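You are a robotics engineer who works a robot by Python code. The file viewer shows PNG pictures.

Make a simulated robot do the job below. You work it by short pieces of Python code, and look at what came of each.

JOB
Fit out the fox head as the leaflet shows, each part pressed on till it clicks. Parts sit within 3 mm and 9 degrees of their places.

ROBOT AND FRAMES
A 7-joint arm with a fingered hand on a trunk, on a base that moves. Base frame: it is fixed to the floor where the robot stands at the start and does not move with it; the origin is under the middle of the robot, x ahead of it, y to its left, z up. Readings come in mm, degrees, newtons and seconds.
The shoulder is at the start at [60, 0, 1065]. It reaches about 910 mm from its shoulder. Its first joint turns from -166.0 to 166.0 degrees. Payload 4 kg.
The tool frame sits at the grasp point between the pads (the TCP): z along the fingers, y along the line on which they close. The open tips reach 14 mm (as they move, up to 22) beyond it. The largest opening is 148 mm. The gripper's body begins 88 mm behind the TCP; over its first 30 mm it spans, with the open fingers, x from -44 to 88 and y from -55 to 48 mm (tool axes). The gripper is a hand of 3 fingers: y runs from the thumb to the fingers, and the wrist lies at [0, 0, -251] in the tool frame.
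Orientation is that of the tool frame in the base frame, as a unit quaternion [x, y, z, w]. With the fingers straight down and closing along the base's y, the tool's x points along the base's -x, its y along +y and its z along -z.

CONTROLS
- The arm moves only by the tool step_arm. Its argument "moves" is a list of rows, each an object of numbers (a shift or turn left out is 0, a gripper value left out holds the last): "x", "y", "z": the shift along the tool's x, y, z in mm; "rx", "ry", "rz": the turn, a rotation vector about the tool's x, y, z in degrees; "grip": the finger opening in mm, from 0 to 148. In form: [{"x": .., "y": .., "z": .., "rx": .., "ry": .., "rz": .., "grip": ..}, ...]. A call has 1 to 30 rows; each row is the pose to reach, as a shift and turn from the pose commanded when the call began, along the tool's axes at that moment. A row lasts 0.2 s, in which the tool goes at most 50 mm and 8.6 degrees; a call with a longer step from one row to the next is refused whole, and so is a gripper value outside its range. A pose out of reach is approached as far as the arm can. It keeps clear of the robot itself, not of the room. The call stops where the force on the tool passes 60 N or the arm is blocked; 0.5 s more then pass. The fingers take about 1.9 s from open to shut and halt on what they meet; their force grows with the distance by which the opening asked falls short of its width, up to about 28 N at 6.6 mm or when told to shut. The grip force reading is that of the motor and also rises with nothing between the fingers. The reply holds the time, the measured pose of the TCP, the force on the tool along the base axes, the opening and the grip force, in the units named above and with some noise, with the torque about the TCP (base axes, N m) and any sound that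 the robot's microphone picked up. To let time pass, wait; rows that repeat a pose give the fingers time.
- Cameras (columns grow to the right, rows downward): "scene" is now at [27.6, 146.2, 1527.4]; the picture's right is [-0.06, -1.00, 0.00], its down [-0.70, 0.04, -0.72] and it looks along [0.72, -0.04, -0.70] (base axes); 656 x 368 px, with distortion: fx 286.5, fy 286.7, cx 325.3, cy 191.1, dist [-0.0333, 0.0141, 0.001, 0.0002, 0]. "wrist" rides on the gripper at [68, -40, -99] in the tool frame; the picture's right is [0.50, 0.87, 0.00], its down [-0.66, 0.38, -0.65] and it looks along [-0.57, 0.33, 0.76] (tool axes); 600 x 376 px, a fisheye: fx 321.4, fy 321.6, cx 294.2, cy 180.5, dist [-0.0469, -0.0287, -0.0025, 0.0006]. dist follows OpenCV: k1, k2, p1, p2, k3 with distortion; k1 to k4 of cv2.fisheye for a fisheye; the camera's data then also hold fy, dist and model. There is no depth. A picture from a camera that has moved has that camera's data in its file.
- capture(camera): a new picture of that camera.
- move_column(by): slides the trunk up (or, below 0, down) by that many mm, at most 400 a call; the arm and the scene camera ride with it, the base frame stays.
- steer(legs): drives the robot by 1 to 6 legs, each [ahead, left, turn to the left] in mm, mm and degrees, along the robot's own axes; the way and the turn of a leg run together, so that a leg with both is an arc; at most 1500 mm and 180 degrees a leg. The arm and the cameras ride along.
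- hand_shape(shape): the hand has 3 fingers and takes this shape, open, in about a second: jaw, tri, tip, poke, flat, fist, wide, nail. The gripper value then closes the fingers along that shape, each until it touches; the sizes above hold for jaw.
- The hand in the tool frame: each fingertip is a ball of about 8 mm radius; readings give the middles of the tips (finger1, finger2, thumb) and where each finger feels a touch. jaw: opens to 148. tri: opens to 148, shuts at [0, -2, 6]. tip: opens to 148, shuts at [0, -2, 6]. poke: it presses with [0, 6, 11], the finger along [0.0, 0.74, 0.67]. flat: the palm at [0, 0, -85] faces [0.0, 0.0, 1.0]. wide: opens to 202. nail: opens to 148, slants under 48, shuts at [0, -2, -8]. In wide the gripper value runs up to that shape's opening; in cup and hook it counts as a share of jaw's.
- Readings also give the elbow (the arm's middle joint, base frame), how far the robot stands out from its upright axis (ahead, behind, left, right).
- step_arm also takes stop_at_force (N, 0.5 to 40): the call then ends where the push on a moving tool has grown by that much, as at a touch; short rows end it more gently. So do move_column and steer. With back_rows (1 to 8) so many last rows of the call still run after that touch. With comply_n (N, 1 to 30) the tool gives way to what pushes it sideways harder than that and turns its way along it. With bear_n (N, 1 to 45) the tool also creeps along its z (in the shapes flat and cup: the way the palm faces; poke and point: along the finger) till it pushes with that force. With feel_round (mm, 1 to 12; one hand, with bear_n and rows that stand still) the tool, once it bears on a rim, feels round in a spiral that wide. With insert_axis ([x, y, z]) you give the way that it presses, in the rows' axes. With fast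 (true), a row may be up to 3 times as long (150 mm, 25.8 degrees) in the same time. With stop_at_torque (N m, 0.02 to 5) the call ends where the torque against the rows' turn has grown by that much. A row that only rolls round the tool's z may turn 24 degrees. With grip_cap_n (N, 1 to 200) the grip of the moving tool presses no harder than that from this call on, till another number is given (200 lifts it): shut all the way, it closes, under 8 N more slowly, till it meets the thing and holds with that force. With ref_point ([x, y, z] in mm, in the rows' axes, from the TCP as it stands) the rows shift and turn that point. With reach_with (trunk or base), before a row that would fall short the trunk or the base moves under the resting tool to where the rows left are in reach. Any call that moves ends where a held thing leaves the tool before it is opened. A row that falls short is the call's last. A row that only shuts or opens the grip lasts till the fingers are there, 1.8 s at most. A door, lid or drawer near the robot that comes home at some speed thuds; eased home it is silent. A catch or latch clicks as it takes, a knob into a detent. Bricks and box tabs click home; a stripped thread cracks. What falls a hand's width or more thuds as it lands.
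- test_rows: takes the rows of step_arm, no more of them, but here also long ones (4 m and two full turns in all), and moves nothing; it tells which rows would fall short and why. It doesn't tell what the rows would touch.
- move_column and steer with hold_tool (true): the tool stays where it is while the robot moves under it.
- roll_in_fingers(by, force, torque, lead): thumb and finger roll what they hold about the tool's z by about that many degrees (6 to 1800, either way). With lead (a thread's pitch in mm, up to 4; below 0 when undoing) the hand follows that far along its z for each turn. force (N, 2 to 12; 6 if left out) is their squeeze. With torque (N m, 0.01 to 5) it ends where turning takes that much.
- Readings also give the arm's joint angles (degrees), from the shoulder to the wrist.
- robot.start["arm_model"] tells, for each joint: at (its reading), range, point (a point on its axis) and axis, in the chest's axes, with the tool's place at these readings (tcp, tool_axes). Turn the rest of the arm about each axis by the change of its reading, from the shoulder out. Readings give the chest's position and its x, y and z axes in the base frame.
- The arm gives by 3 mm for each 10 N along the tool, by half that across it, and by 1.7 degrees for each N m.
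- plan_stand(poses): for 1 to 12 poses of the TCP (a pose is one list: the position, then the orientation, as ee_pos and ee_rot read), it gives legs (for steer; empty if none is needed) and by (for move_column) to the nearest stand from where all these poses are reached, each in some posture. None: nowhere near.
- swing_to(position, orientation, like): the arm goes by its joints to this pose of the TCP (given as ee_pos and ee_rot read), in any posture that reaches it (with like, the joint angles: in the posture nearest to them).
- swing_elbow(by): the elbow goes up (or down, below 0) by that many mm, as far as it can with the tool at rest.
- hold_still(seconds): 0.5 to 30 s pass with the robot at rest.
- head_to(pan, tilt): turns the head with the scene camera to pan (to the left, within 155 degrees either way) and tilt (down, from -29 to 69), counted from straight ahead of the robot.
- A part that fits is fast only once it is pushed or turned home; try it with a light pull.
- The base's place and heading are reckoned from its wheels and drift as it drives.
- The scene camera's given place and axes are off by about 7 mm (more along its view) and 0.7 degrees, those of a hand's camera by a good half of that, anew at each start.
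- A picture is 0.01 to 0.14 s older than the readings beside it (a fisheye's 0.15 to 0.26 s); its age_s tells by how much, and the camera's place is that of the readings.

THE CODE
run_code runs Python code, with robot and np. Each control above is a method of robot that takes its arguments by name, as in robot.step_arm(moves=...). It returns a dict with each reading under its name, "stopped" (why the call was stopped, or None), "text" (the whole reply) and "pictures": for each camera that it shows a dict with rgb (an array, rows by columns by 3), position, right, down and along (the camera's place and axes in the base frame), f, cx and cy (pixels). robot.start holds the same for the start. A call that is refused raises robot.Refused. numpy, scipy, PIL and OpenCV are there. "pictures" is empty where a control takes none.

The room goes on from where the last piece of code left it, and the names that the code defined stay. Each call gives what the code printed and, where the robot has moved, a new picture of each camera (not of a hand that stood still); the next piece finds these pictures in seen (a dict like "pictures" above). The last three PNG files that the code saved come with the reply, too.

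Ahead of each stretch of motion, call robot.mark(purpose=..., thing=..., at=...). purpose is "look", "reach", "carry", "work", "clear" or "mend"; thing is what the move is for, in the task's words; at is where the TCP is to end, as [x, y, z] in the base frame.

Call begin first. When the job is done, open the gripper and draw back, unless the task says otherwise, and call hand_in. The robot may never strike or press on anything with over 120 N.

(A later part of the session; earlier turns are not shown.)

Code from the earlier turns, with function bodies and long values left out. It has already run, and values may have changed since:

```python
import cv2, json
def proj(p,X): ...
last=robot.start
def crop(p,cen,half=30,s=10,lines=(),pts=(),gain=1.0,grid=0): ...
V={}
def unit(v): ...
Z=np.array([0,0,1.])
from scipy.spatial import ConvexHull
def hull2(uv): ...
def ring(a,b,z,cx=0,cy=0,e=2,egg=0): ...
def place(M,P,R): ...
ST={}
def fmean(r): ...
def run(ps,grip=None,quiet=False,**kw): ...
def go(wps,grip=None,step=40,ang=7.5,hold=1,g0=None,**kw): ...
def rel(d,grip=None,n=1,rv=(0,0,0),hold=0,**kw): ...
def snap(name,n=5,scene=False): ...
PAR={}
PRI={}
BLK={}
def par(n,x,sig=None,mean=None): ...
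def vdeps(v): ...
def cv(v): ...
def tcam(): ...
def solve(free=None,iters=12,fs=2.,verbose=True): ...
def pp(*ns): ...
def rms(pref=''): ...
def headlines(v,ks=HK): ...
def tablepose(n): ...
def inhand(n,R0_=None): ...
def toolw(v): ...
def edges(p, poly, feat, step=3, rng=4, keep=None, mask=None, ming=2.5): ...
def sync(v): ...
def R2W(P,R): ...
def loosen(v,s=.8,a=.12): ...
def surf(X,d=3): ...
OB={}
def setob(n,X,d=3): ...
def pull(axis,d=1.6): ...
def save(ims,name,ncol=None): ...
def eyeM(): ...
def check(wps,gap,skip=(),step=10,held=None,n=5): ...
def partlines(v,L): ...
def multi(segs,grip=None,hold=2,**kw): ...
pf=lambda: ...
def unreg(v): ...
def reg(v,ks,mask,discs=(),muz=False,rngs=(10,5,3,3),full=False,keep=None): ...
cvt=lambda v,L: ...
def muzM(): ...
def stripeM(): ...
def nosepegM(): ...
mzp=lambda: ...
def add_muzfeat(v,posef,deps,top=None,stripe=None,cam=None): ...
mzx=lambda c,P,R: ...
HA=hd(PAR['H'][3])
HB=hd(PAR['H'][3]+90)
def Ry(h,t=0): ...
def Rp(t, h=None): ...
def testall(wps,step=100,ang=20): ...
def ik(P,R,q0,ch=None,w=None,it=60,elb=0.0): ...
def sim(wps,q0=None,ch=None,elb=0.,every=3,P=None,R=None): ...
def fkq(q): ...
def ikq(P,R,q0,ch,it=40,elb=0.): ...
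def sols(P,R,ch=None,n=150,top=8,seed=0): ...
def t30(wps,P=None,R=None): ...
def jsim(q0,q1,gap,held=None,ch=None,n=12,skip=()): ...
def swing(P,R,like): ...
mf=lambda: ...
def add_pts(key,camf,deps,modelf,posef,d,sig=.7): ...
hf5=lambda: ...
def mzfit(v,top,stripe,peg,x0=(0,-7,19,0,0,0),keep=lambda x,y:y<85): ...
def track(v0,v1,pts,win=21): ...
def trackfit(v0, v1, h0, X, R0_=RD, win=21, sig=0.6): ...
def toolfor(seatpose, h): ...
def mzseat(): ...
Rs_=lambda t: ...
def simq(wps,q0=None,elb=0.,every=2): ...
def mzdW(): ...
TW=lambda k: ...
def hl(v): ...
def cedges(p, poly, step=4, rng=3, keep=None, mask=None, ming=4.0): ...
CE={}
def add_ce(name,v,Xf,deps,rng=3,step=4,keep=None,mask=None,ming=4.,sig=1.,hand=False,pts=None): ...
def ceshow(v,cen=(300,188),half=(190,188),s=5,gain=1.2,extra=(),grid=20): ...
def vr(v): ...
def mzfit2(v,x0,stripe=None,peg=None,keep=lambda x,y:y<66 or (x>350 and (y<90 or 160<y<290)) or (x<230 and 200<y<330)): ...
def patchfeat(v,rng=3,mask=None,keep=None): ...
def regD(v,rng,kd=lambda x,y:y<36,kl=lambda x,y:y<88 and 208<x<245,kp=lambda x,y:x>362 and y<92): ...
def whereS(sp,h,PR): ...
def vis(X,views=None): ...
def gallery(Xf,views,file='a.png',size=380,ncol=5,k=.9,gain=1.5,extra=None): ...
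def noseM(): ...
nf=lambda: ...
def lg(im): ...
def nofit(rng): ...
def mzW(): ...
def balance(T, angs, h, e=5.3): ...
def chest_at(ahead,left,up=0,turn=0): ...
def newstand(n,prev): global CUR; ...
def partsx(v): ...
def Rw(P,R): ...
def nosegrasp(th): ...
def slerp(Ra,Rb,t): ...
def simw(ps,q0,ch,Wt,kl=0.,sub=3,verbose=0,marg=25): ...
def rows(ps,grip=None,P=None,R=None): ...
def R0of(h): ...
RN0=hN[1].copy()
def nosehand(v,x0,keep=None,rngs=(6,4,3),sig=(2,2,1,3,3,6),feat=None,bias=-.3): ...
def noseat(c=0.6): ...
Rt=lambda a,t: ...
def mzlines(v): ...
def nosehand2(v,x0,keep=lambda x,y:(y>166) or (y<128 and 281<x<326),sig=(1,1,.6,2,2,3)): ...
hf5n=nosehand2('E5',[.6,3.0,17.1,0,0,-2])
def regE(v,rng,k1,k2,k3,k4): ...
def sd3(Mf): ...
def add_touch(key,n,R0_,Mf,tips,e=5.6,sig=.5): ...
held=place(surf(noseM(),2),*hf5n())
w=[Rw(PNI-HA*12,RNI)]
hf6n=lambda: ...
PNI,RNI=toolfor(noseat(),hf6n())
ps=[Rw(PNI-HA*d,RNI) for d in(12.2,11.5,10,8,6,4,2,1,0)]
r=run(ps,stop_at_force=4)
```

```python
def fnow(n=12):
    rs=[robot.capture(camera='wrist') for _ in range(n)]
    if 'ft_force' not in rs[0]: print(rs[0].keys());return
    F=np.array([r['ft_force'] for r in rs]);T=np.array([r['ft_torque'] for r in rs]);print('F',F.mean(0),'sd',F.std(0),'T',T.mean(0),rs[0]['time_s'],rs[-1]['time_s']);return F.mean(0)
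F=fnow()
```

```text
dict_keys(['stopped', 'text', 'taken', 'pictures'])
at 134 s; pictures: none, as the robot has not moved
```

```python
sync('E7')
Pc,Rc_=R2W(ST['P'],ST['R']);Pc=Pc-HB*.8-Z*.8
ps=[Rw(Pc+HA*d,Rc_) for d in(.3,1.2,2.5,4,5.5,7,8,9,10)]
r=run(ps,stop_at_force=7);print(r['touch'],r['ft_force'])
snap('E8',6)
loosen('E8',3,.25);PAR['vE8'][:]=PAR['vE7']
for rng in(7,4,3):
    regE('E8',rng,lambda x,y:(x<262 and y<105) or (x>365 and 92<y<105),lambda x,y:y<107 and 260<x<325,lambda x,y:x<220 and y<125,lambda x,y:y>(x-320)*.42+12)
pp('vE8');whereS(noseat(),hf6n(),toolw('E8'))
save([ceshow('E8',(300,110),(130,110),7,gain=1.8,extra=[(hull2(proj(tcam(),place(noseM(),*hf6n())))[0],(255,0,0))])],'a.png')
```

```text
{'stopped': None, 'ee_pos': [688.6, -123.9, 965.0], 'ee_rot': [-0.001, 0.703, 0.108, 0.703], 'ft_force': [-4.2, -1.9, -3.3], 'ft_torque': [-0.03, 0.03, 0.01], 'finger_gap': 33.2, 'gripper_force': 7.7, 'joint angles': [-66.6, -68.9, -127.3, 107.5, -103.0, -44.2, -61.6], 'elbow': [197.4, -88.9, 1163.1]}
['touch: [[12.9, 9.0, 5.9], [-13.7, 10.2, 4.7], [-2.3, -17.3, 6.0]]', "joints allow a turn about the tool's z of: [230.0, -120.0]", 'heard: snap']
err [-1.65 -2.25  2.23] [-0.11  0.06  0.09] tips [[17.8, 10.5, 3.8], [-19.3, 11.4, 4.5], [-0.5, -21.6, 4.8]]
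[[12.9, 9.0, 5.9], [-13.7, 10.2, 4.7], [-2.3, -17.3, 6.0]] [-4.2, -1.9, -3.3]
vE8 [ 2.96 -0.41 -0.87 -0.   -0.07  0.09] +- [0.34 0.35 0.35 0.15 0.11 0.16]
part in seat frame [ 0.06 -0.21  2.15] rot [-0.1   0.22 -0.36]
at 136 s; pictures: scene, wrist, a.png
```

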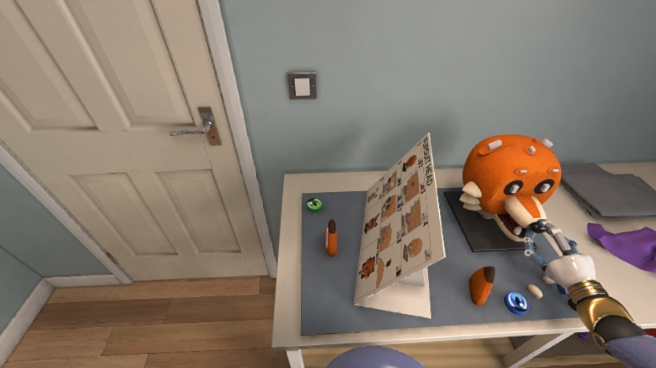

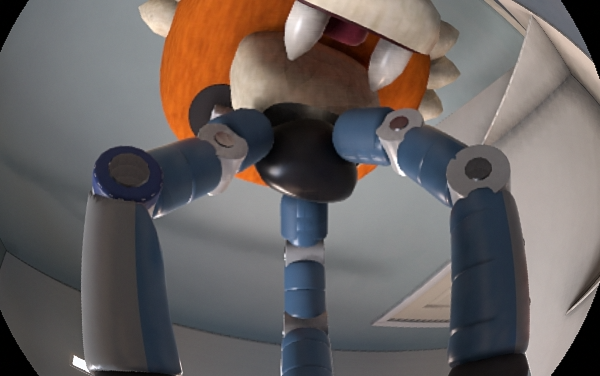

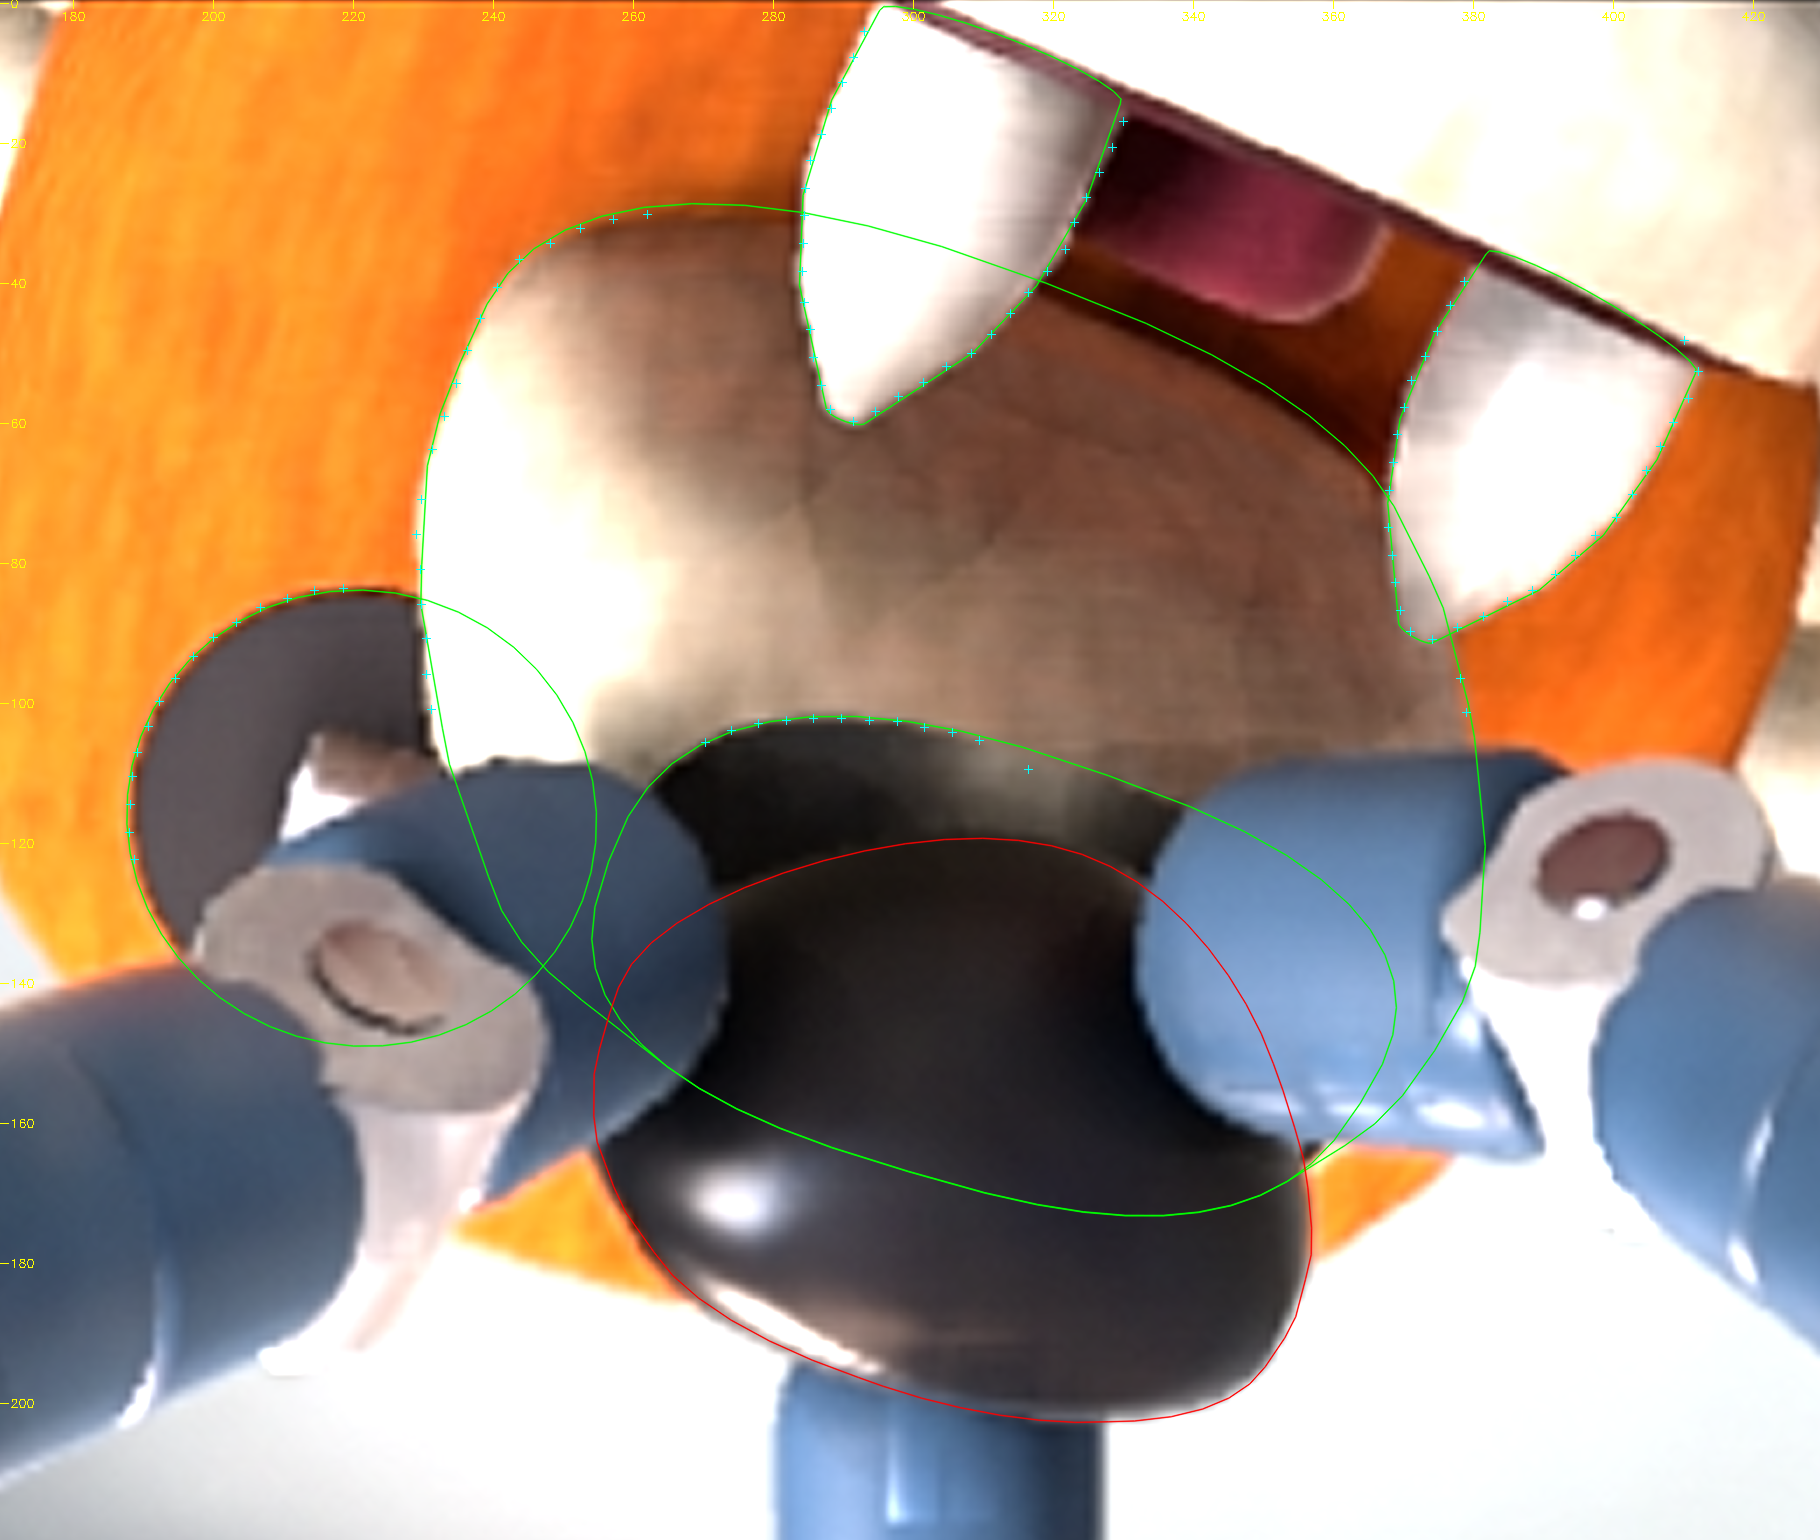

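```python
robot.mark(purpose='work',thing='nose',at=(ST['P']-HA*4).tolist())
r=rel(-HA*4.2-Z*.8-HB*.3,n=2,hold=2,quiet=True);F=fmean(r);print('pull',F@-HA,F,r['stopped'],[l for l in r['text'].split('\n') if 'heard' in l or 'touch' in l])
snap('E9',5)
loosen('E9',3,.25);PAR['vE9'][:]=PAR['vE8']
for rng in(7,4,3):
    regE('E9',rng,lambda x,y:(x<262 and y<105) or (x>365 and 92<y<105),lambda x,y:y<107 and 260<x<312,lambda x,y:x<220 and y<125,lambda x,y:y>(x-320)*.42+16)
pp('vE9');whereS(noseat(),hf6n(),toolw('E9'))
vg=vis(tablepose('gr1')[0]+Z*10);print(vg[:8]);vb=vis(tablepose('bl1')[0]+Z*10);print(vb[:20])
gallery(lambda:place(eyeM(),*tablepose('bl1')),[v for d,v in vb[:20]],'b.png')
```

```text
pull -0.09208141937274891 [ 0.31 -1.35 -0.78] None ['touch: [[12.7, 9.7, 6.0], [-14.2, 10.0, 5.8], [-1.2, -17.1, 6.0]]']
vE9 [ 2.71  0.06 -2.58  0.02 -0.03  0.02] +- [0.35 0.35 0.37 0.15 0.11 0.16]
part in seat frame [-0.08 -0.65  2.84] rot [-0.08  0.3  -0.32]
[(124, 'C4'), (125, 'C3'), (155, 'C2'), (398, 'W2'), (527, 'D1'), (626, 'E1'), (688, 'E8'), (688, 'E9')]
[(261, 'C6'), (271, 'C5'), (445, 'D0'), (573, 'W7'), (573, 'W8'), (578, 'W10'), (579, 'W9'), (583, 'W5'), (583, 'W6'), (599, 'W4'), (618, 'W1'), (627, 'E4'), (628, 'E3'), (635, 'W3'), (638, 'E2'), (663, 'C1'), (708, 'W0'), (762, 'W2'), (856, 'S2'), (856, 'S3')]
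at 137 s; pictures: scene, wrist, b.png
```

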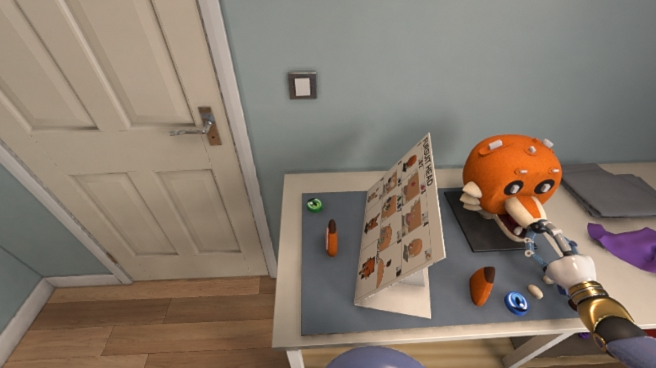

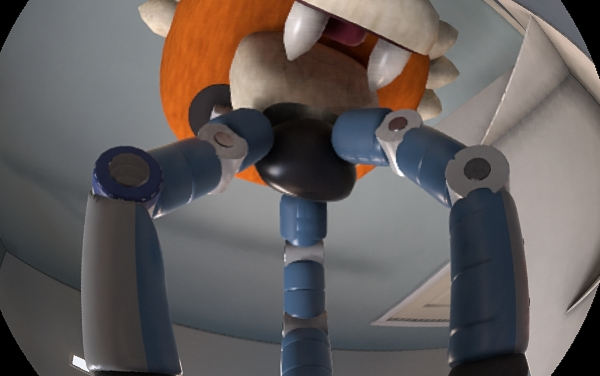

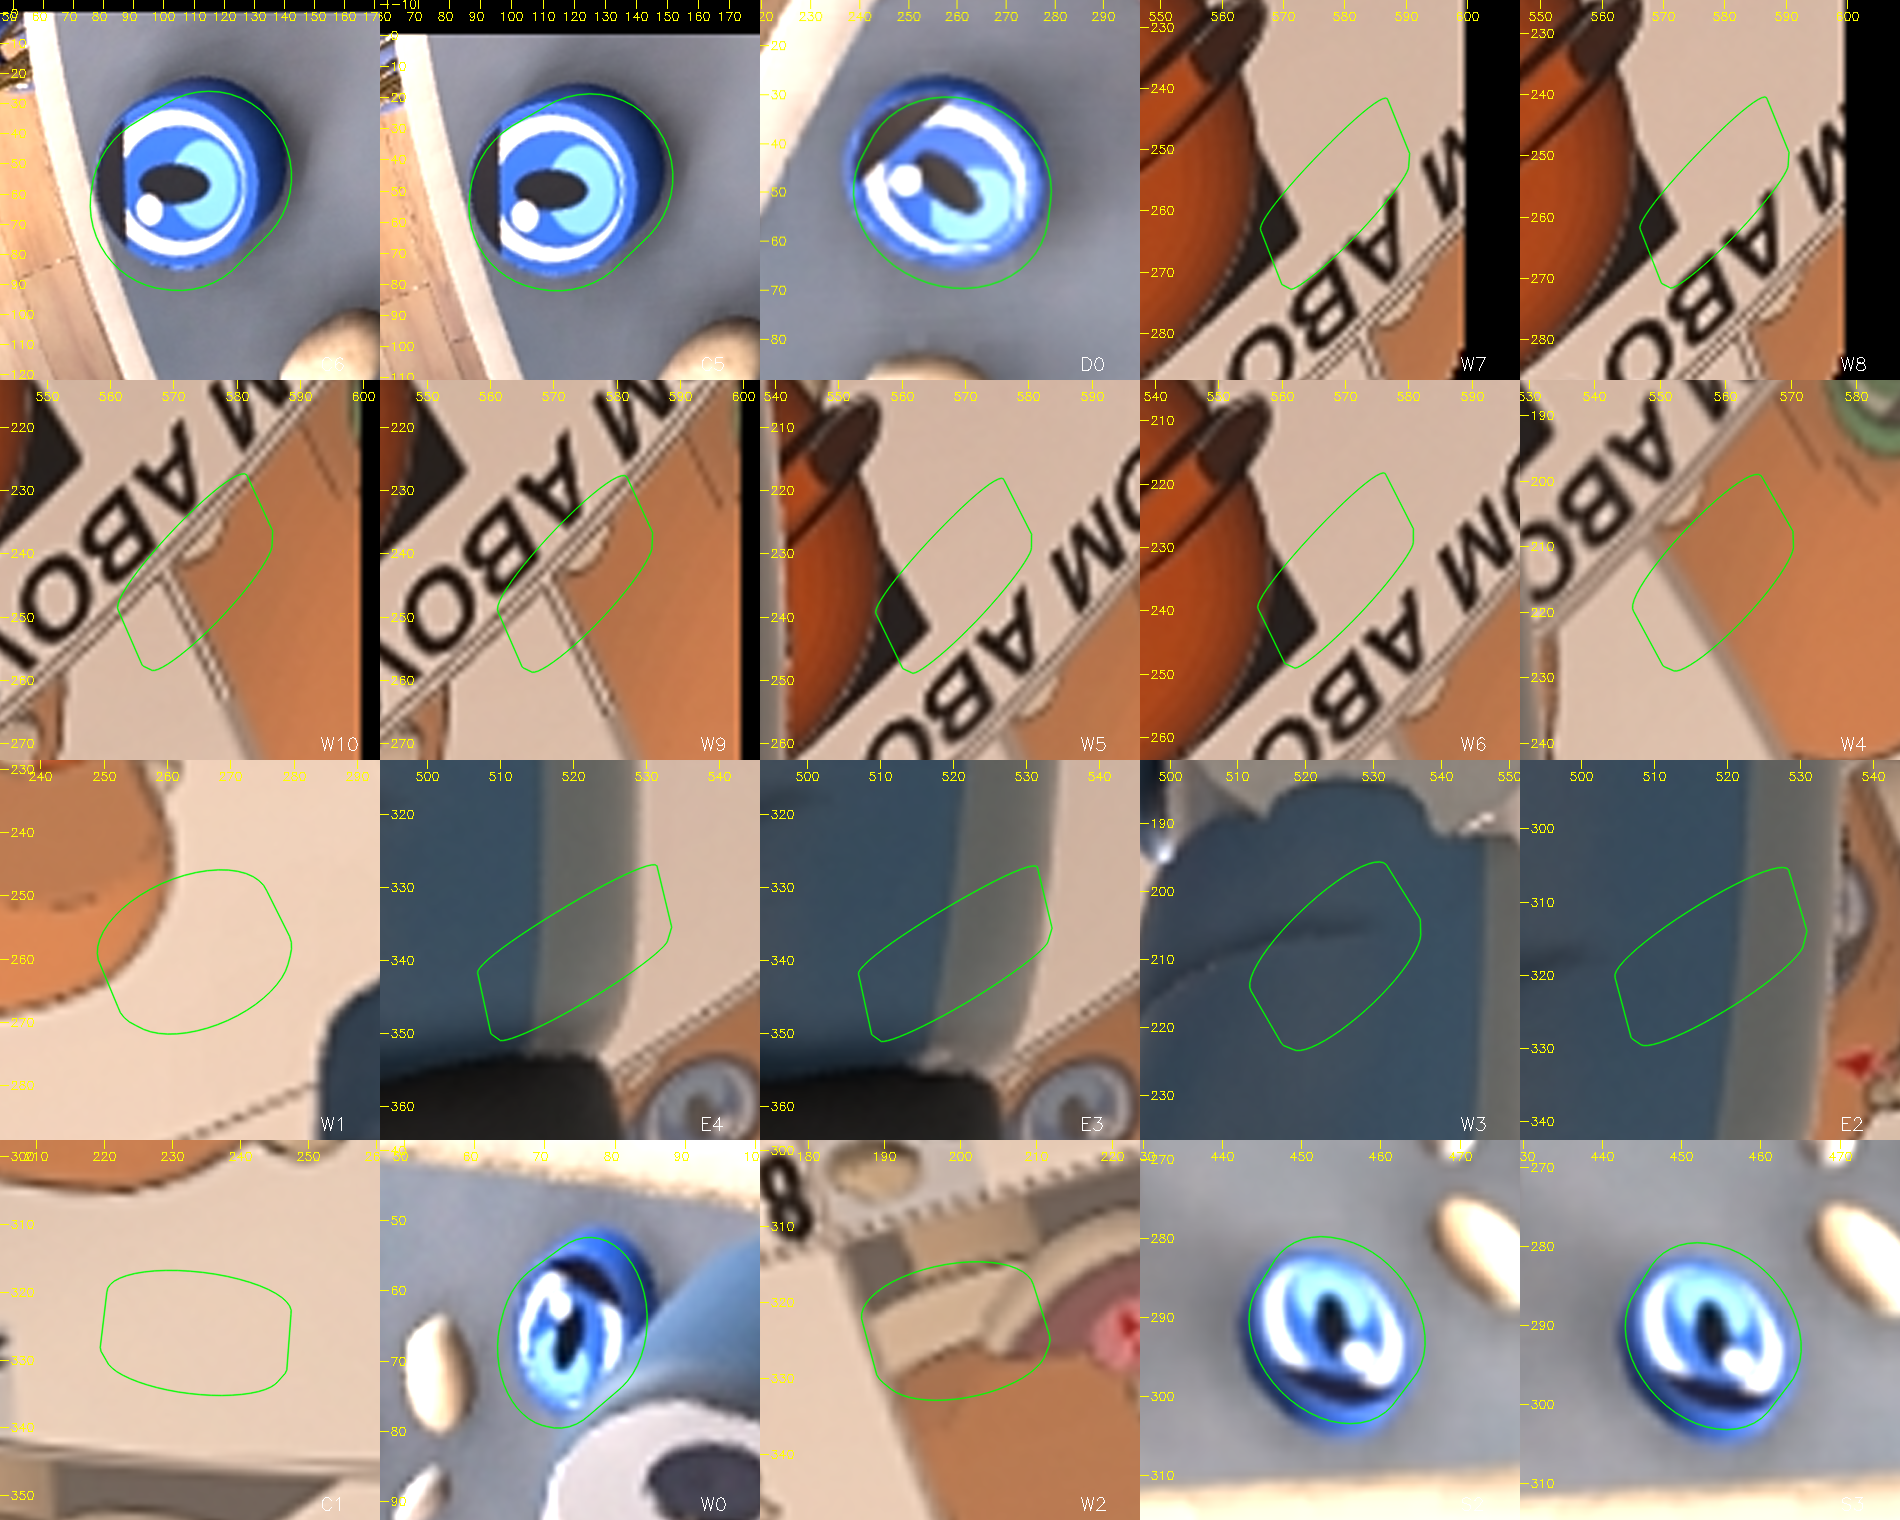

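```python
r=pull(-HA,2.5)
snap('E10',5)
loosen('E10',3,.25);PAR['vE10'][:]=PAR['vE9']
for rng in(7,4,3):
    regE('E10',rng,lambda x,y:(x<262 and y<105) or (x>365 and 92<y<105),lambda x,y:y<107 and 260<x<312,lambda x,y:x<220 and y<125,lambda x,y:y>(x-320)*.42+16)
pp('vE10');whereS(noseat(),hf6n(),toolw('E10'))
```

```text
pull force along the axis -1.9 F [ 1.99 -0.44 -0.93] stopped None ['touch: [[12.0, 9.1, 5.4], [-13.1, 9.3, 6.1], [-2.1, -15.6, 7.0]]']
vE10 [ 3.92 -0.52 -1.98  0.04  0.01  0.  ] +- [0.35 0.36 0.38 0.15 0.11 0.16]
part in seat frame [-0.57 -0.46  5.84] rot [-0.01  0.24 -0.29]
at 138 s; pictures: scene, wrist
```

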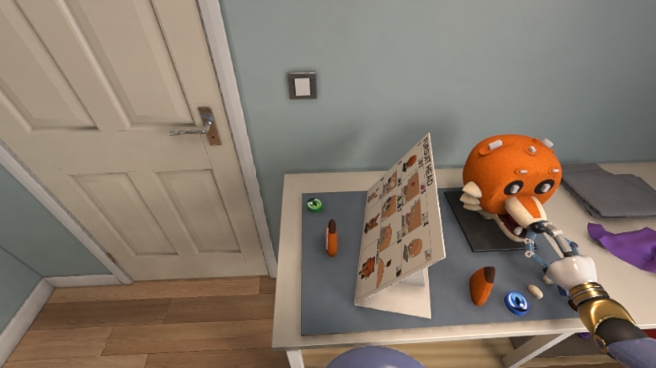

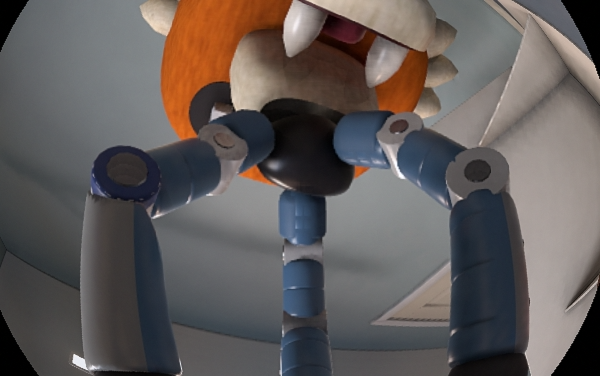

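```python
def noW():
    P,R=noseat(.85);return P+R[:,2]*2.2,R
setob('nose',place(noseM(),*noW()),1.5);del OB['peg_nose']
save([crop(V[v]['p'],(305,150),(70,70),6,[hull2(proj(cv(v),place(noseM(),*noW())))[0]],gain=2) for v in('E8','E10')],'a.png',2)
# eye model: x toward the lid
par('eyS',[27.2,24.2,20,.92,2.5],[1.5,1.5,3,.05,1.5])
def eyeM():
    a,b,H,k,c=PAR['eyS'];return np.vstack([ring(a,b,0),ring(a,b,H-c),ring(a*(.7+.3*k),b*(.7+.3*k),H-.3*c),ring(a*k,b*k,H)])
par('eyW',[23.5,20.5,0,0,.3],[3,3,1,1,.5]);par('eyP',[10.5,5.5,0,0,.6],[3,3,2,2,.6]);par('eyL',[17,0,.6],[3,8,.6]);par('eyH',[4.3,7.5,7.5,.8],[1,3,3,.6])
def eyW(): s=PAR['eyW'];return ring(s[0],s[1],PAR['eyS'][2]+s[4],s[2],s[3])
def eyP(): s=PAR['eyP'];return ring(s[0],s[1],PAR['eyS'][2]+s[4],s[2],s[3])
def eyH(): s=PAR['eyH'];return ring(s[0],s[0],PAR['eyS'][2]+s[3],s[1],s[2])
def eyL():
    s=PAR['eyL'];t=np.tan(np.radians(s[1]));z=PAR['eyS'][2]+s[2];return np.array([[s[0]+13*t,13,z],[s[0]-13*t,-13,z]])
def eyx(c,P,R): return [(proj(c,place(np.vstack([f(),f()[:1]]),P,R)),col) for f,col in((eyW,(255,255,0)),(eyP,(0,255,255)),(eyH,(255,0,255)),(eyL,(255,0,0)))]
PAR['bl1'][:]=[566,-85,185];PAR['gr1'][:]=[848,471,42]
def eyeshow(items,file='b.png',size=480,ncol=4,gain=1.5):
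    ims=[]
    for v,posef,camf in items:
        c=camf() if camf else cv(v);uv=proj(c,place(eyeM(),*posef()));half=int(np.ptp(uv,axis=0).max()*.62+3)
        E=[e for (a,k),(cc,X,e) in CE.items() if a==v and k.startswith('ey') and len(e) and np.linalg.norm(e.mean(0)-uv.mean(0))<half]
        im=crop(V[v]['p'],(uv.max(0)+uv.min(0))/2,half,size/2/half,[hull2(uv)[0]]+eyx(c,*posef()),np.vstack(E) if E else (),gain,10 if half<50 else 20);im=cv2.resize(im,(size,size));cv2.putText(im,v,(size-60,size-10),0,.6,(255,255,255),1);ims.append(im)
    save(ims,file,ncol)
bf=lambda:tablepose('bl1');gf=lambda:tablepose('gr1')
eyeshow([(v,bf,None) for v in('C5','D0','W0','SE1')]+[(v,gf,None) for v in('C3','C2','W2','D1')])
```

```text
at 138 s; pictures: a.png, b.png
```

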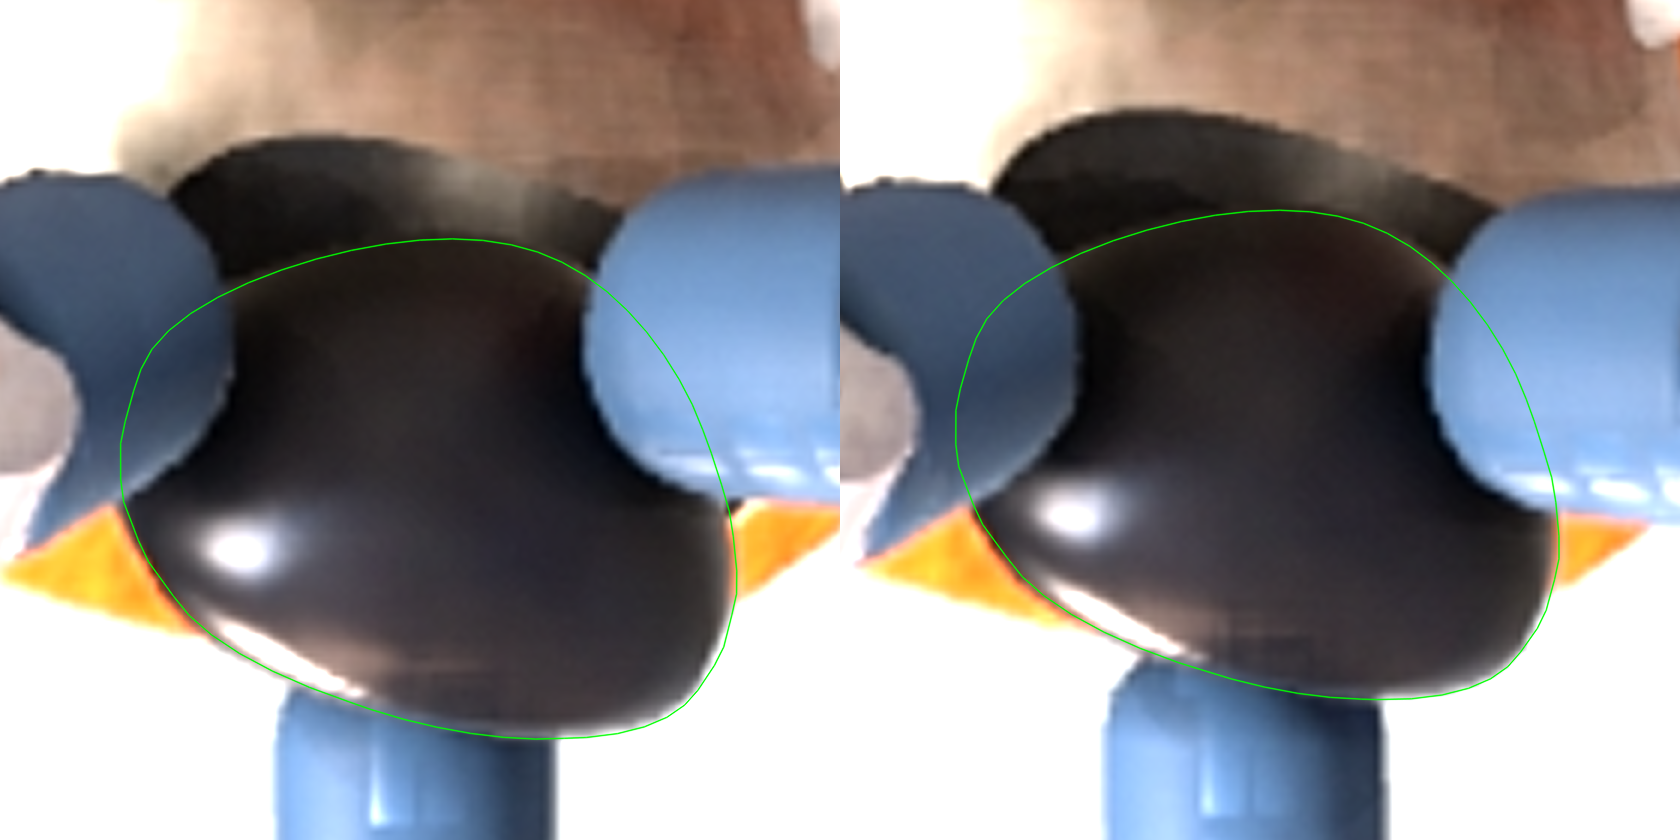

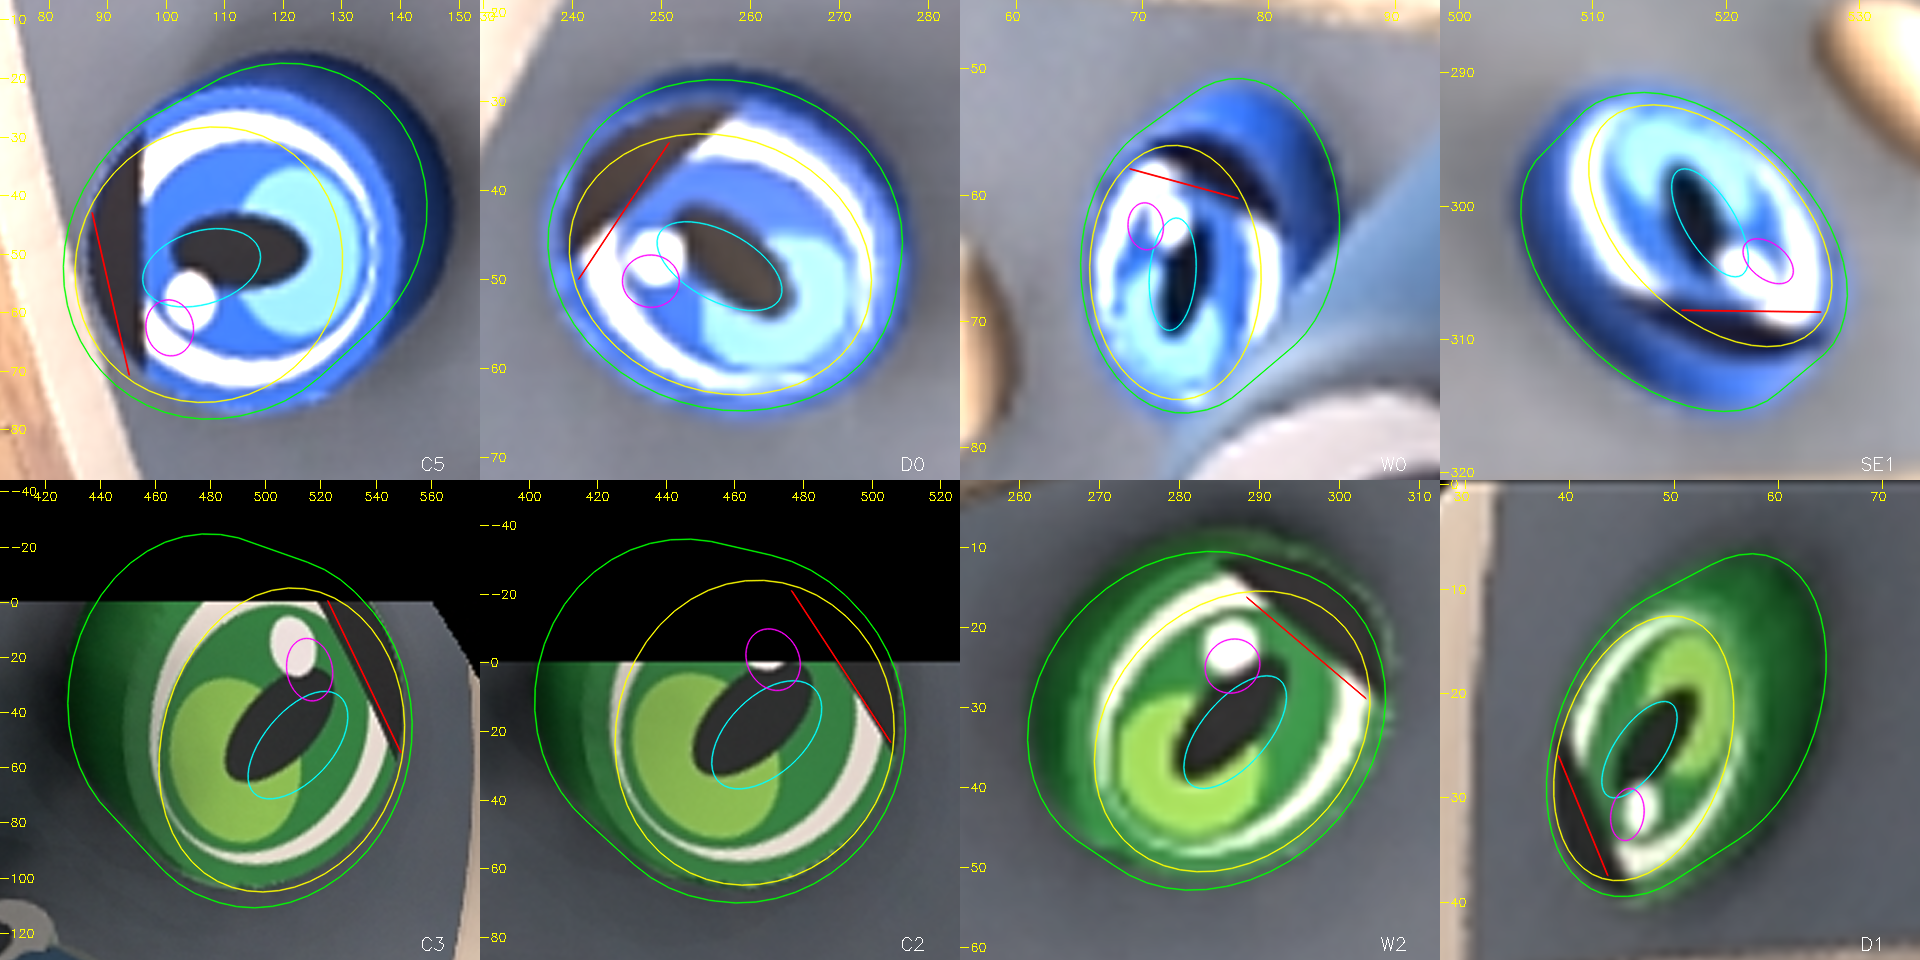

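```python
EI={'bl1':{'C5':[(112.5,49.5),(104,58)],'D0':[(258.5,48),(249.6,47.7)],'W0':[(73.4,66.4),(72,62)],'SE1':[(517.8,301),(520.8,304)]},
    'gr1':{'C3':[(505,44),(510,16)],'W2':[(286,31.5),(286.5,22.7)],'D1':[(48.5,24.5),(46.5,31)]}}
EYP=['eyS','eyW','eyP','eyL','eyH']
eyC=lambda:np.array([eyP().mean(0),eyH().mean(0)])
for n,d in EI.items():
    for v,q in d.items(): add_pts('eyc_%s_%s'%(n,v),(lambda v=v:cv(v)),vdeps(v)+[n]+EYP,eyC,(lambda n=n:tablepose(n)),{0:q[0],1:q[1]},1.)
loosen('D0',1.2,.15)
solve(['bl1','gr1','eyS','eyH']);pp('bl1','gr1','eyS','eyH')
def add_line(name,v,Xf,deps,rng=3,step=3,hand=False,keep=None,sig=1.):
    camf=tcam if hand else (lambda:cv(v))
    seg=lambda:(lambda X:X[0]+np.linspace(0,1,9)[:,None]*(X[1]-X[0]))(Xf())
    e=cedges(V[v]['p'],proj(camf(),seg()),step,rng,keep,None,4.)
    BLK.pop('ce_%s_%s'%(name,v),None);CE[v,name]=(camf,lambda:np.vstack([seg(),seg()[0]+[.01,.02,.03]]),e)
    if len(e)<2: return
    def f():
        uv=proj(camf(),seg());i=np.clip(np.linalg.norm(e[:,None]-(uv[1:]+uv[:-1])[None]/2,axis=2).argmin(1),0,7);d=uv[i+1]-uv[i]
        return (d[:,0]*(e-uv[i])[:,1]-d[:,1]*(e-uv[i])[:,0])/np.linalg.norm(d,axis=1)/sig
    BLK['ce_%s_%s'%(name,v)]=((['w'] if hand else vdeps(v))+deps,f)
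def eyefit(tag,v,posef,deps,rng,hand=False,keep=None,ksil=None,sil=True):
    c=tcam() if hand else cv(v);X=lambda f:(lambda:place(f(),*posef()))
    size=np.ptp(proj(c,X(eyeM)()),axis=0).max();st=max(2.5,size/25);r=min(rng,max(1.5,size/22))
    L=proj(c,X(eyL)());cen=proj(c,X(eyP)()).mean(0);d=unit(L[1]-L[0]);nn=np.array([-d[1],d[0]]);nn*=np.sign((cen-L[0])@nn);hh=proj(c,X(eyH)());hr=np.ptp(hh,axis=0).max()/2
    K=keep or (lambda x,y:True);D=deps+EYP
    if sil: add_ce('eyS'+tag,v,X(eyeM),D,min(rng,r*1.3),st*1.3,ksil or K,hand=hand,sig=1.2,ming=2.5)
    add_ce('eyW'+tag,v,X(eyW),D,r*.7,st,lambda x,y:K(x,y) and (np.array([x,y])-L[0])@nn>size*.05 and (np.array([x,y])-L[0])@nn<(cen-L[0])@nn*1.9,hand=hand)
    add_ce('eyP'+tag,v,X(eyP),D,r,st*.8,lambda x,y:K(x,y) and np.linalg.norm(np.array([x,y])-hh.mean(0))>hr*1.5,hand=hand)
    if size>40: add_ce('eyH'+tag,v,X(eyH),D,r*.7,st*.7,K,hand=hand)
    add_line('eyL'+tag,v,X(eyL),D,r,st*.8,hand,K)
EV={'bl1':['C5','C6','D0','W0','SE1','SD0'],'gr1':['C3','C2','W2','D1','E1','SE5']}
for rng in(5,4,3):
    for n,vs in EV.items():
        for v in vs: eyefit(n,v,(lambda n=n:tablepose(n)),[n],rng,ksil=(lambda x,y:x<535 and y>3) if v in('C3','C2') else (lambda x,y:y<60 or x<72) if v=='W0' else None)
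    solve(['bl1','gr1']+EYP+['vD0','vC6','vC2','vC3','vSE5','vE1'])
    for k in [k for k in BLK if k.startswith('eyc_')]: del BLK[k]
pp('bl1','gr1',*EYP);rms('ce_ey')
eyeshow([(v,bf,None) for v in('C5','D0','W0','SE1')]+[(v,gf,None) for v in('C3','C2','W2','D1')])
```

```text
cost 7.3 iters 3 N 15
bl1 [569.26 -85.1  168.07] +- [ 0.66  0.72 15.79]
gr1 [848.38 471.72  36.66] +- [ 0.79  0.41 15.37]
eyS [27.2  24.2  14.36  0.92  2.5 ] +- [1.5  1.5  0.87 0.05 1.5 ]
eyH [4.3  8.18 8.18 0.72] +- [1.   2.15 2.15 0.55]
no edges eyHgr1 C2
cost 464.3 iters 8 N 64
no edges eyHgr1 C2
cost 454.0 iters 4 N 64
no edges eyHgr1 C2
cost 376.4 iters 4 N 64
bl1 [568.93 -84.44 173.3 ] +- [0.22 0.16 0.87]
gr1 [849.18 472.73  40.8 ] +- [0.21 0.18 0.78]
eyS [28.6  21.8  15.67  0.94  6.45] +- [0.19 0.2  0.37 0.01 1.11]
eyW [23.75 20.57 -0.01  0.09  0.61] +- [0.61 0.12 0.28 0.13 0.3 ]
eyP [11.78  5.77 -1.15  0.1   0.73] +- [0.15 0.09 0.2  0.14 0.31]
eyL [16.4  -0.24 -0.18] +- [0.26 1.15 0.41]
eyH [4.29 7.52 7.6  0.27] +- [0.09 0.25 0.22 0.35]
{'ce_eySbl1_C5': 1.2, 'ce_eyWbl1_C5': 0.1, 'ce_eyPbl1_C5': 0.2, 'ce_eyHbl1_C5': 0.1, 'ce_eyLbl1_C5': 0.3, 'ce_eySbl1_C6': 1.2, 'ce_eyWbl1_C6': 0.2, 'ce_eyPbl1_C6': 0.1, 'ce_eyHbl1_C6': 0.2, 'ce_eyLbl1_C6': 0.3, 'ce_eySbl1_D0': 0.9, 'ce_eyWbl1_D0': 0.2, 'ce_eyPbl1_D0': 0.1, 'ce_eyLbl1_D0': 0.3, 'ce_eySbl1_W0': 0.8, 'ce_eyWbl1_W0': 0.3, 'ce_eyPbl1_W0': 0.3, 'ce_eyLbl1_W0': 0.2, 'ce_eySbl1_SE1': 0.7, 'ce_eyWbl1_SE1': 0.4, 'ce_eyPbl1_SE1': 0.5, 'ce_eyLbl1_SE1': 0.5, 'ce_eySbl1_SD0': 0.7, 'ce_eyWbl1_SD0': 0.4, 'ce_eyPbl1_SD0': 0.3, 'ce_eyLbl1_SD0': 0.6, 'ce_eySgr1_C3': 1.2, 'ce_eyWgr1_C3': 0.2, 'ce_eyPgr1_C3': 0.2, 'ce_eyHgr1_C3': 0.2, 'ce_eyLgr1_C3': 0.2, 'ce_eySgr1_C2': 1.0, 'ce_eyWgr1_C2': 0.1, 'ce_eyPgr1_C2': 0.1, 'ce_eyLgr1_C2': 0.2, 'ce_eySgr1_W2': 1.0, 'ce_eyWgr1_W2':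 0.3, 'ce_eyPgr1_W2': 0.4, 'ce_eyHgr1_W2': 0.4, 'ce_eyLgr1_W2': 0.5, 'ce_eySgr1_D1': 0.8, 'ce_eyWgr1_D1': 0.4, 'ce_eyPgr1_D1': 0.2, 'ce_eyLgr1_D1': 0.2, 'ce_eySgr1_E1': 0.6, 'ce_eyWgr1_E1': 0.4, 'ce_eyPgr1_E1': 0.3, 'ce_eyLgr1_E1': 0.5, 'ce_eySgr1_SE5': 0.6, 'ce_eyWgr1_SE5': 0.5, 'ce_eyPgr1_SE5': 0.5, 'ce_eyLgr1_SE5': 0.3}
at 138 s; pictures: b.png
```

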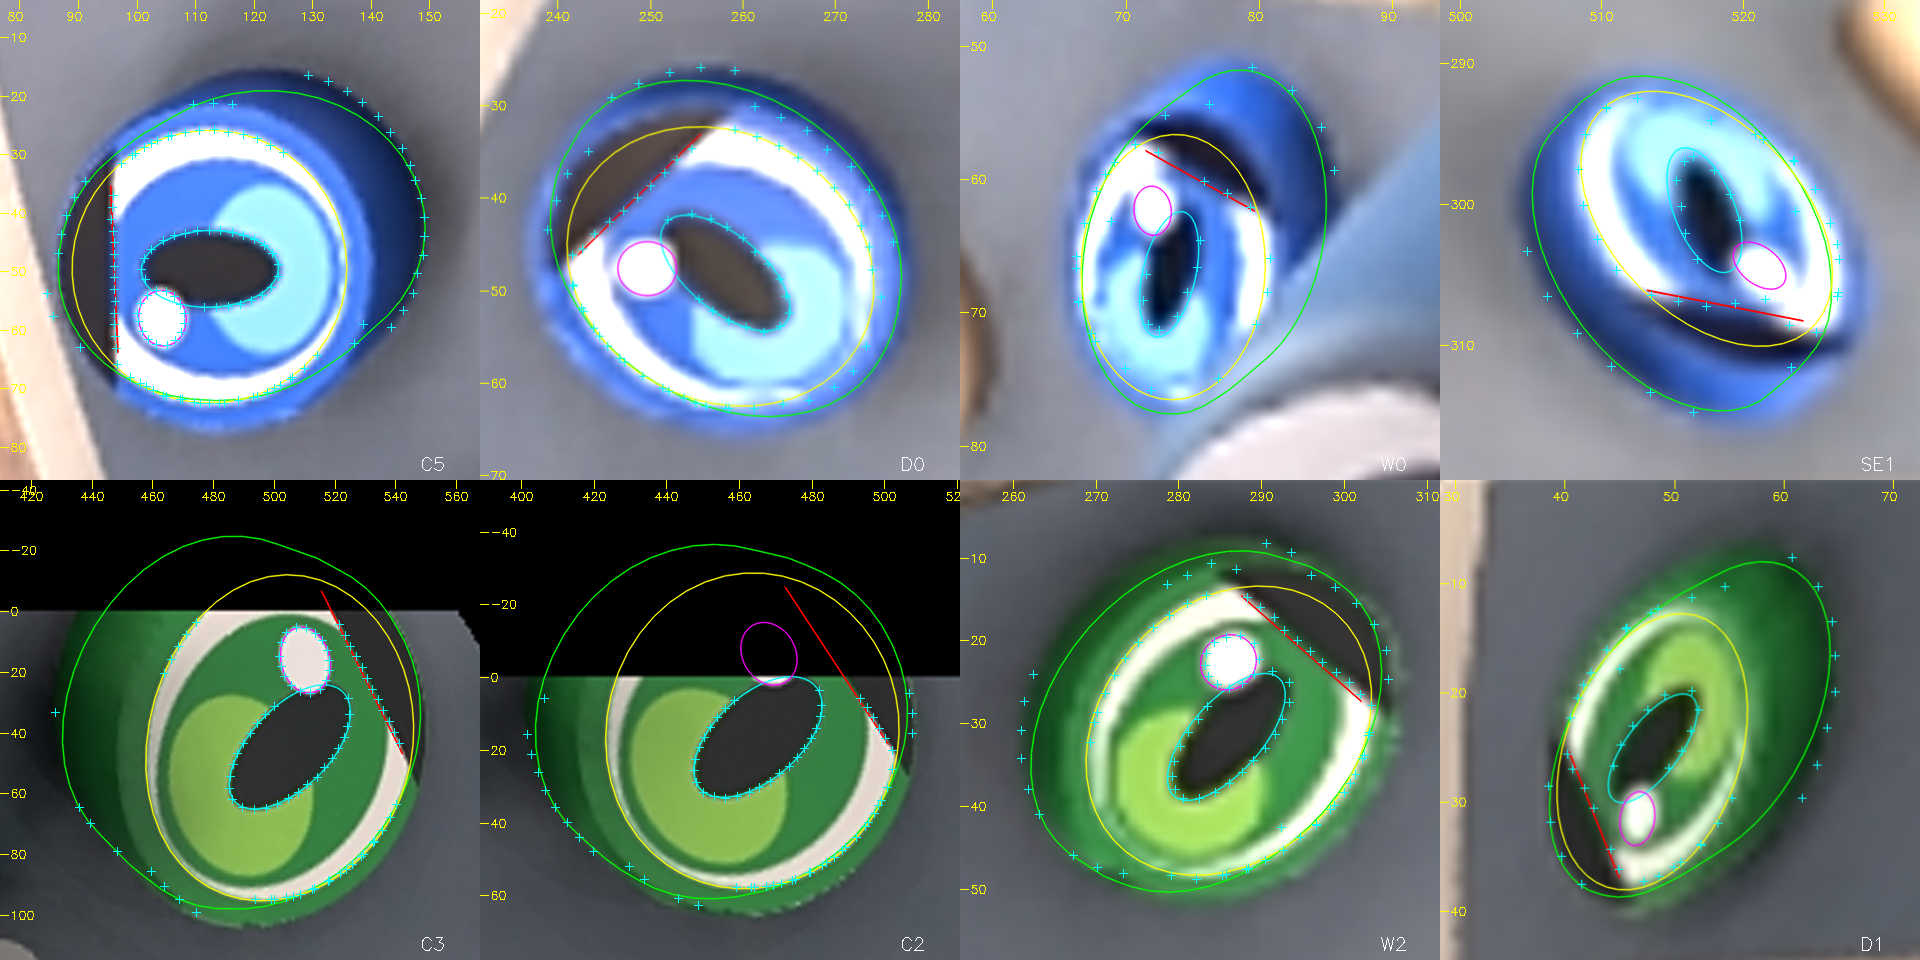

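```python
par('eyS',[28.2,25.2,16,.97,1.],[1.5,1.5,3,.03,.3])
def eyeM():
    a,b,H,k,c=PAR['eyS'];return np.vstack([ring(a,b,0),ring(a*(.5+.5*k),b*(.5+.5*k),H*.7),ring(a*k,b*k,H)])
satb=lambda im:100*(im[...,2]-im[...,0])/(im.sum(-1)+30)
satg=lambda im:200*(im[...,1]-im[...,2]*.6-im[...,0]*.4)/(im.sum(-1)+30)
def eyesil(tag,v,posef,deps,rng,hand=False,keep=None):
    c=tcam() if hand else cv(v);X=lambda:place(eyeM(),*posef());uv=proj(c,X());size=np.ptp(uv,axis=0).max()
    L=proj(c,place(eyL(),*posef()));cen=proj(c,place(eyP(),*posef())).mean(0);d=unit(L[1]-L[0]);nn=np.array([-d[1],d[0]]);nn*=np.sign((cen-L[0])@nn)
    lid=hull2(proj(c,place(ring(PAR['eyS'][0]+3,PAR['eyS'][1]+3,PAR['eyS'][2]),*posef())))[1]
    K=lambda x,y:(keep is None or keep(x,y)) and not((np.array([x,y])-L[0])@nn<2 and (lid[:,:2]@[x,y]+lid[:,2]).max()<0)
    e=edges(V[v]['p'],hull2(uv)[0],satb if tag[0]=='b' else satg,max(2.5,size/22),min(rng,max(1.5,size/18)),K,None,1.5)
    add_ce('eyS'+tag,v,X,deps+EYP+['eyB'],pts=e,hand=hand)
    k='ce_eyS%s_%s'%(tag,v)
    if k in BLK: dd,f=BLK[k];BLK[k]=(dd,lambda:(f()-PAR['eyB'][0])/1.3)
par('eyB',[.5],[.5])
for rng in(5,3):
    for n,vs in EV.items():
        for v in vs:
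            eyefit(n,v,(lambda n=n:tablepose(n)),[n],3,sil=False)
            eyesil(n,v,(lambda n=n:tablepose(n)),[n],rng,keep=(lambda x,y:x<535 and y>3) if v in('C3','C2') else (lambda x,y:y<60 or x<72) if v=='W0' else None)
    solve(['bl1','gr1','eyB']+EYP+['vD0','vC6','vC2','vC3','vSE5','vE1'])
pp('bl1','gr1','eyB',*EYP);rms('ce_eyS')
eyeshow([(v,bf,None) for v in('C5','D0','W0','SE1')]+[(v,gf,None) for v in('C3','C2','W2','D1')])
```

```text
no edges eyHgr1 C2
cost 123.0 iters 3 N 65
no edges eyHgr1 C2
cost 123.7 iters 2 N 65
bl1 [568.54 -85.25 171.27] +- [0.27 0.17 1.09]
gr1 [849.56 472.64  41.31] +- [0.24 0.23 0.89]
eyB [0.19] +- [0.14]
eyS [28.45 25.34 14.32  0.99  1.  ] +- [0.32 0.25 0.34 0.01 0.3 ]
eyW [23.89 20.76  0.14 -0.3   0.83] +- [0.67 0.12 0.35 0.13 0.26]
eyP [11.91  5.82 -0.93 -0.32  0.9 ] +- [0.15 0.09 0.29 0.13 0.27]
eyL [16.51 -0.84  0.41] +- [0.32 1.26 0.4 ]
eyH [4.3  7.68 7.36 0.69] +- [0.09 0.33 0.22 0.32]
{'ce_eySbl1_C5': 0.3, 'ce_eySbl1_C6': 0.3, 'ce_eySbl1_D0': 0.2, 'ce_eySbl1_W0': 0.3, 'ce_eySbl1_SE1': 0.4, 'ce_eySbl1_SD0': 0.4, 'ce_eySgr1_C3': 0.4, 'ce_eySgr1_C2': 0.3, 'ce_eySgr1_W2': 0.4, 'ce_eySgr1_D1': 0.3, 'ce_eySgr1_E1': 0.3, 'ce_eySgr1_SE5': 0.4}
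at 138 s; pictures: b.png
```

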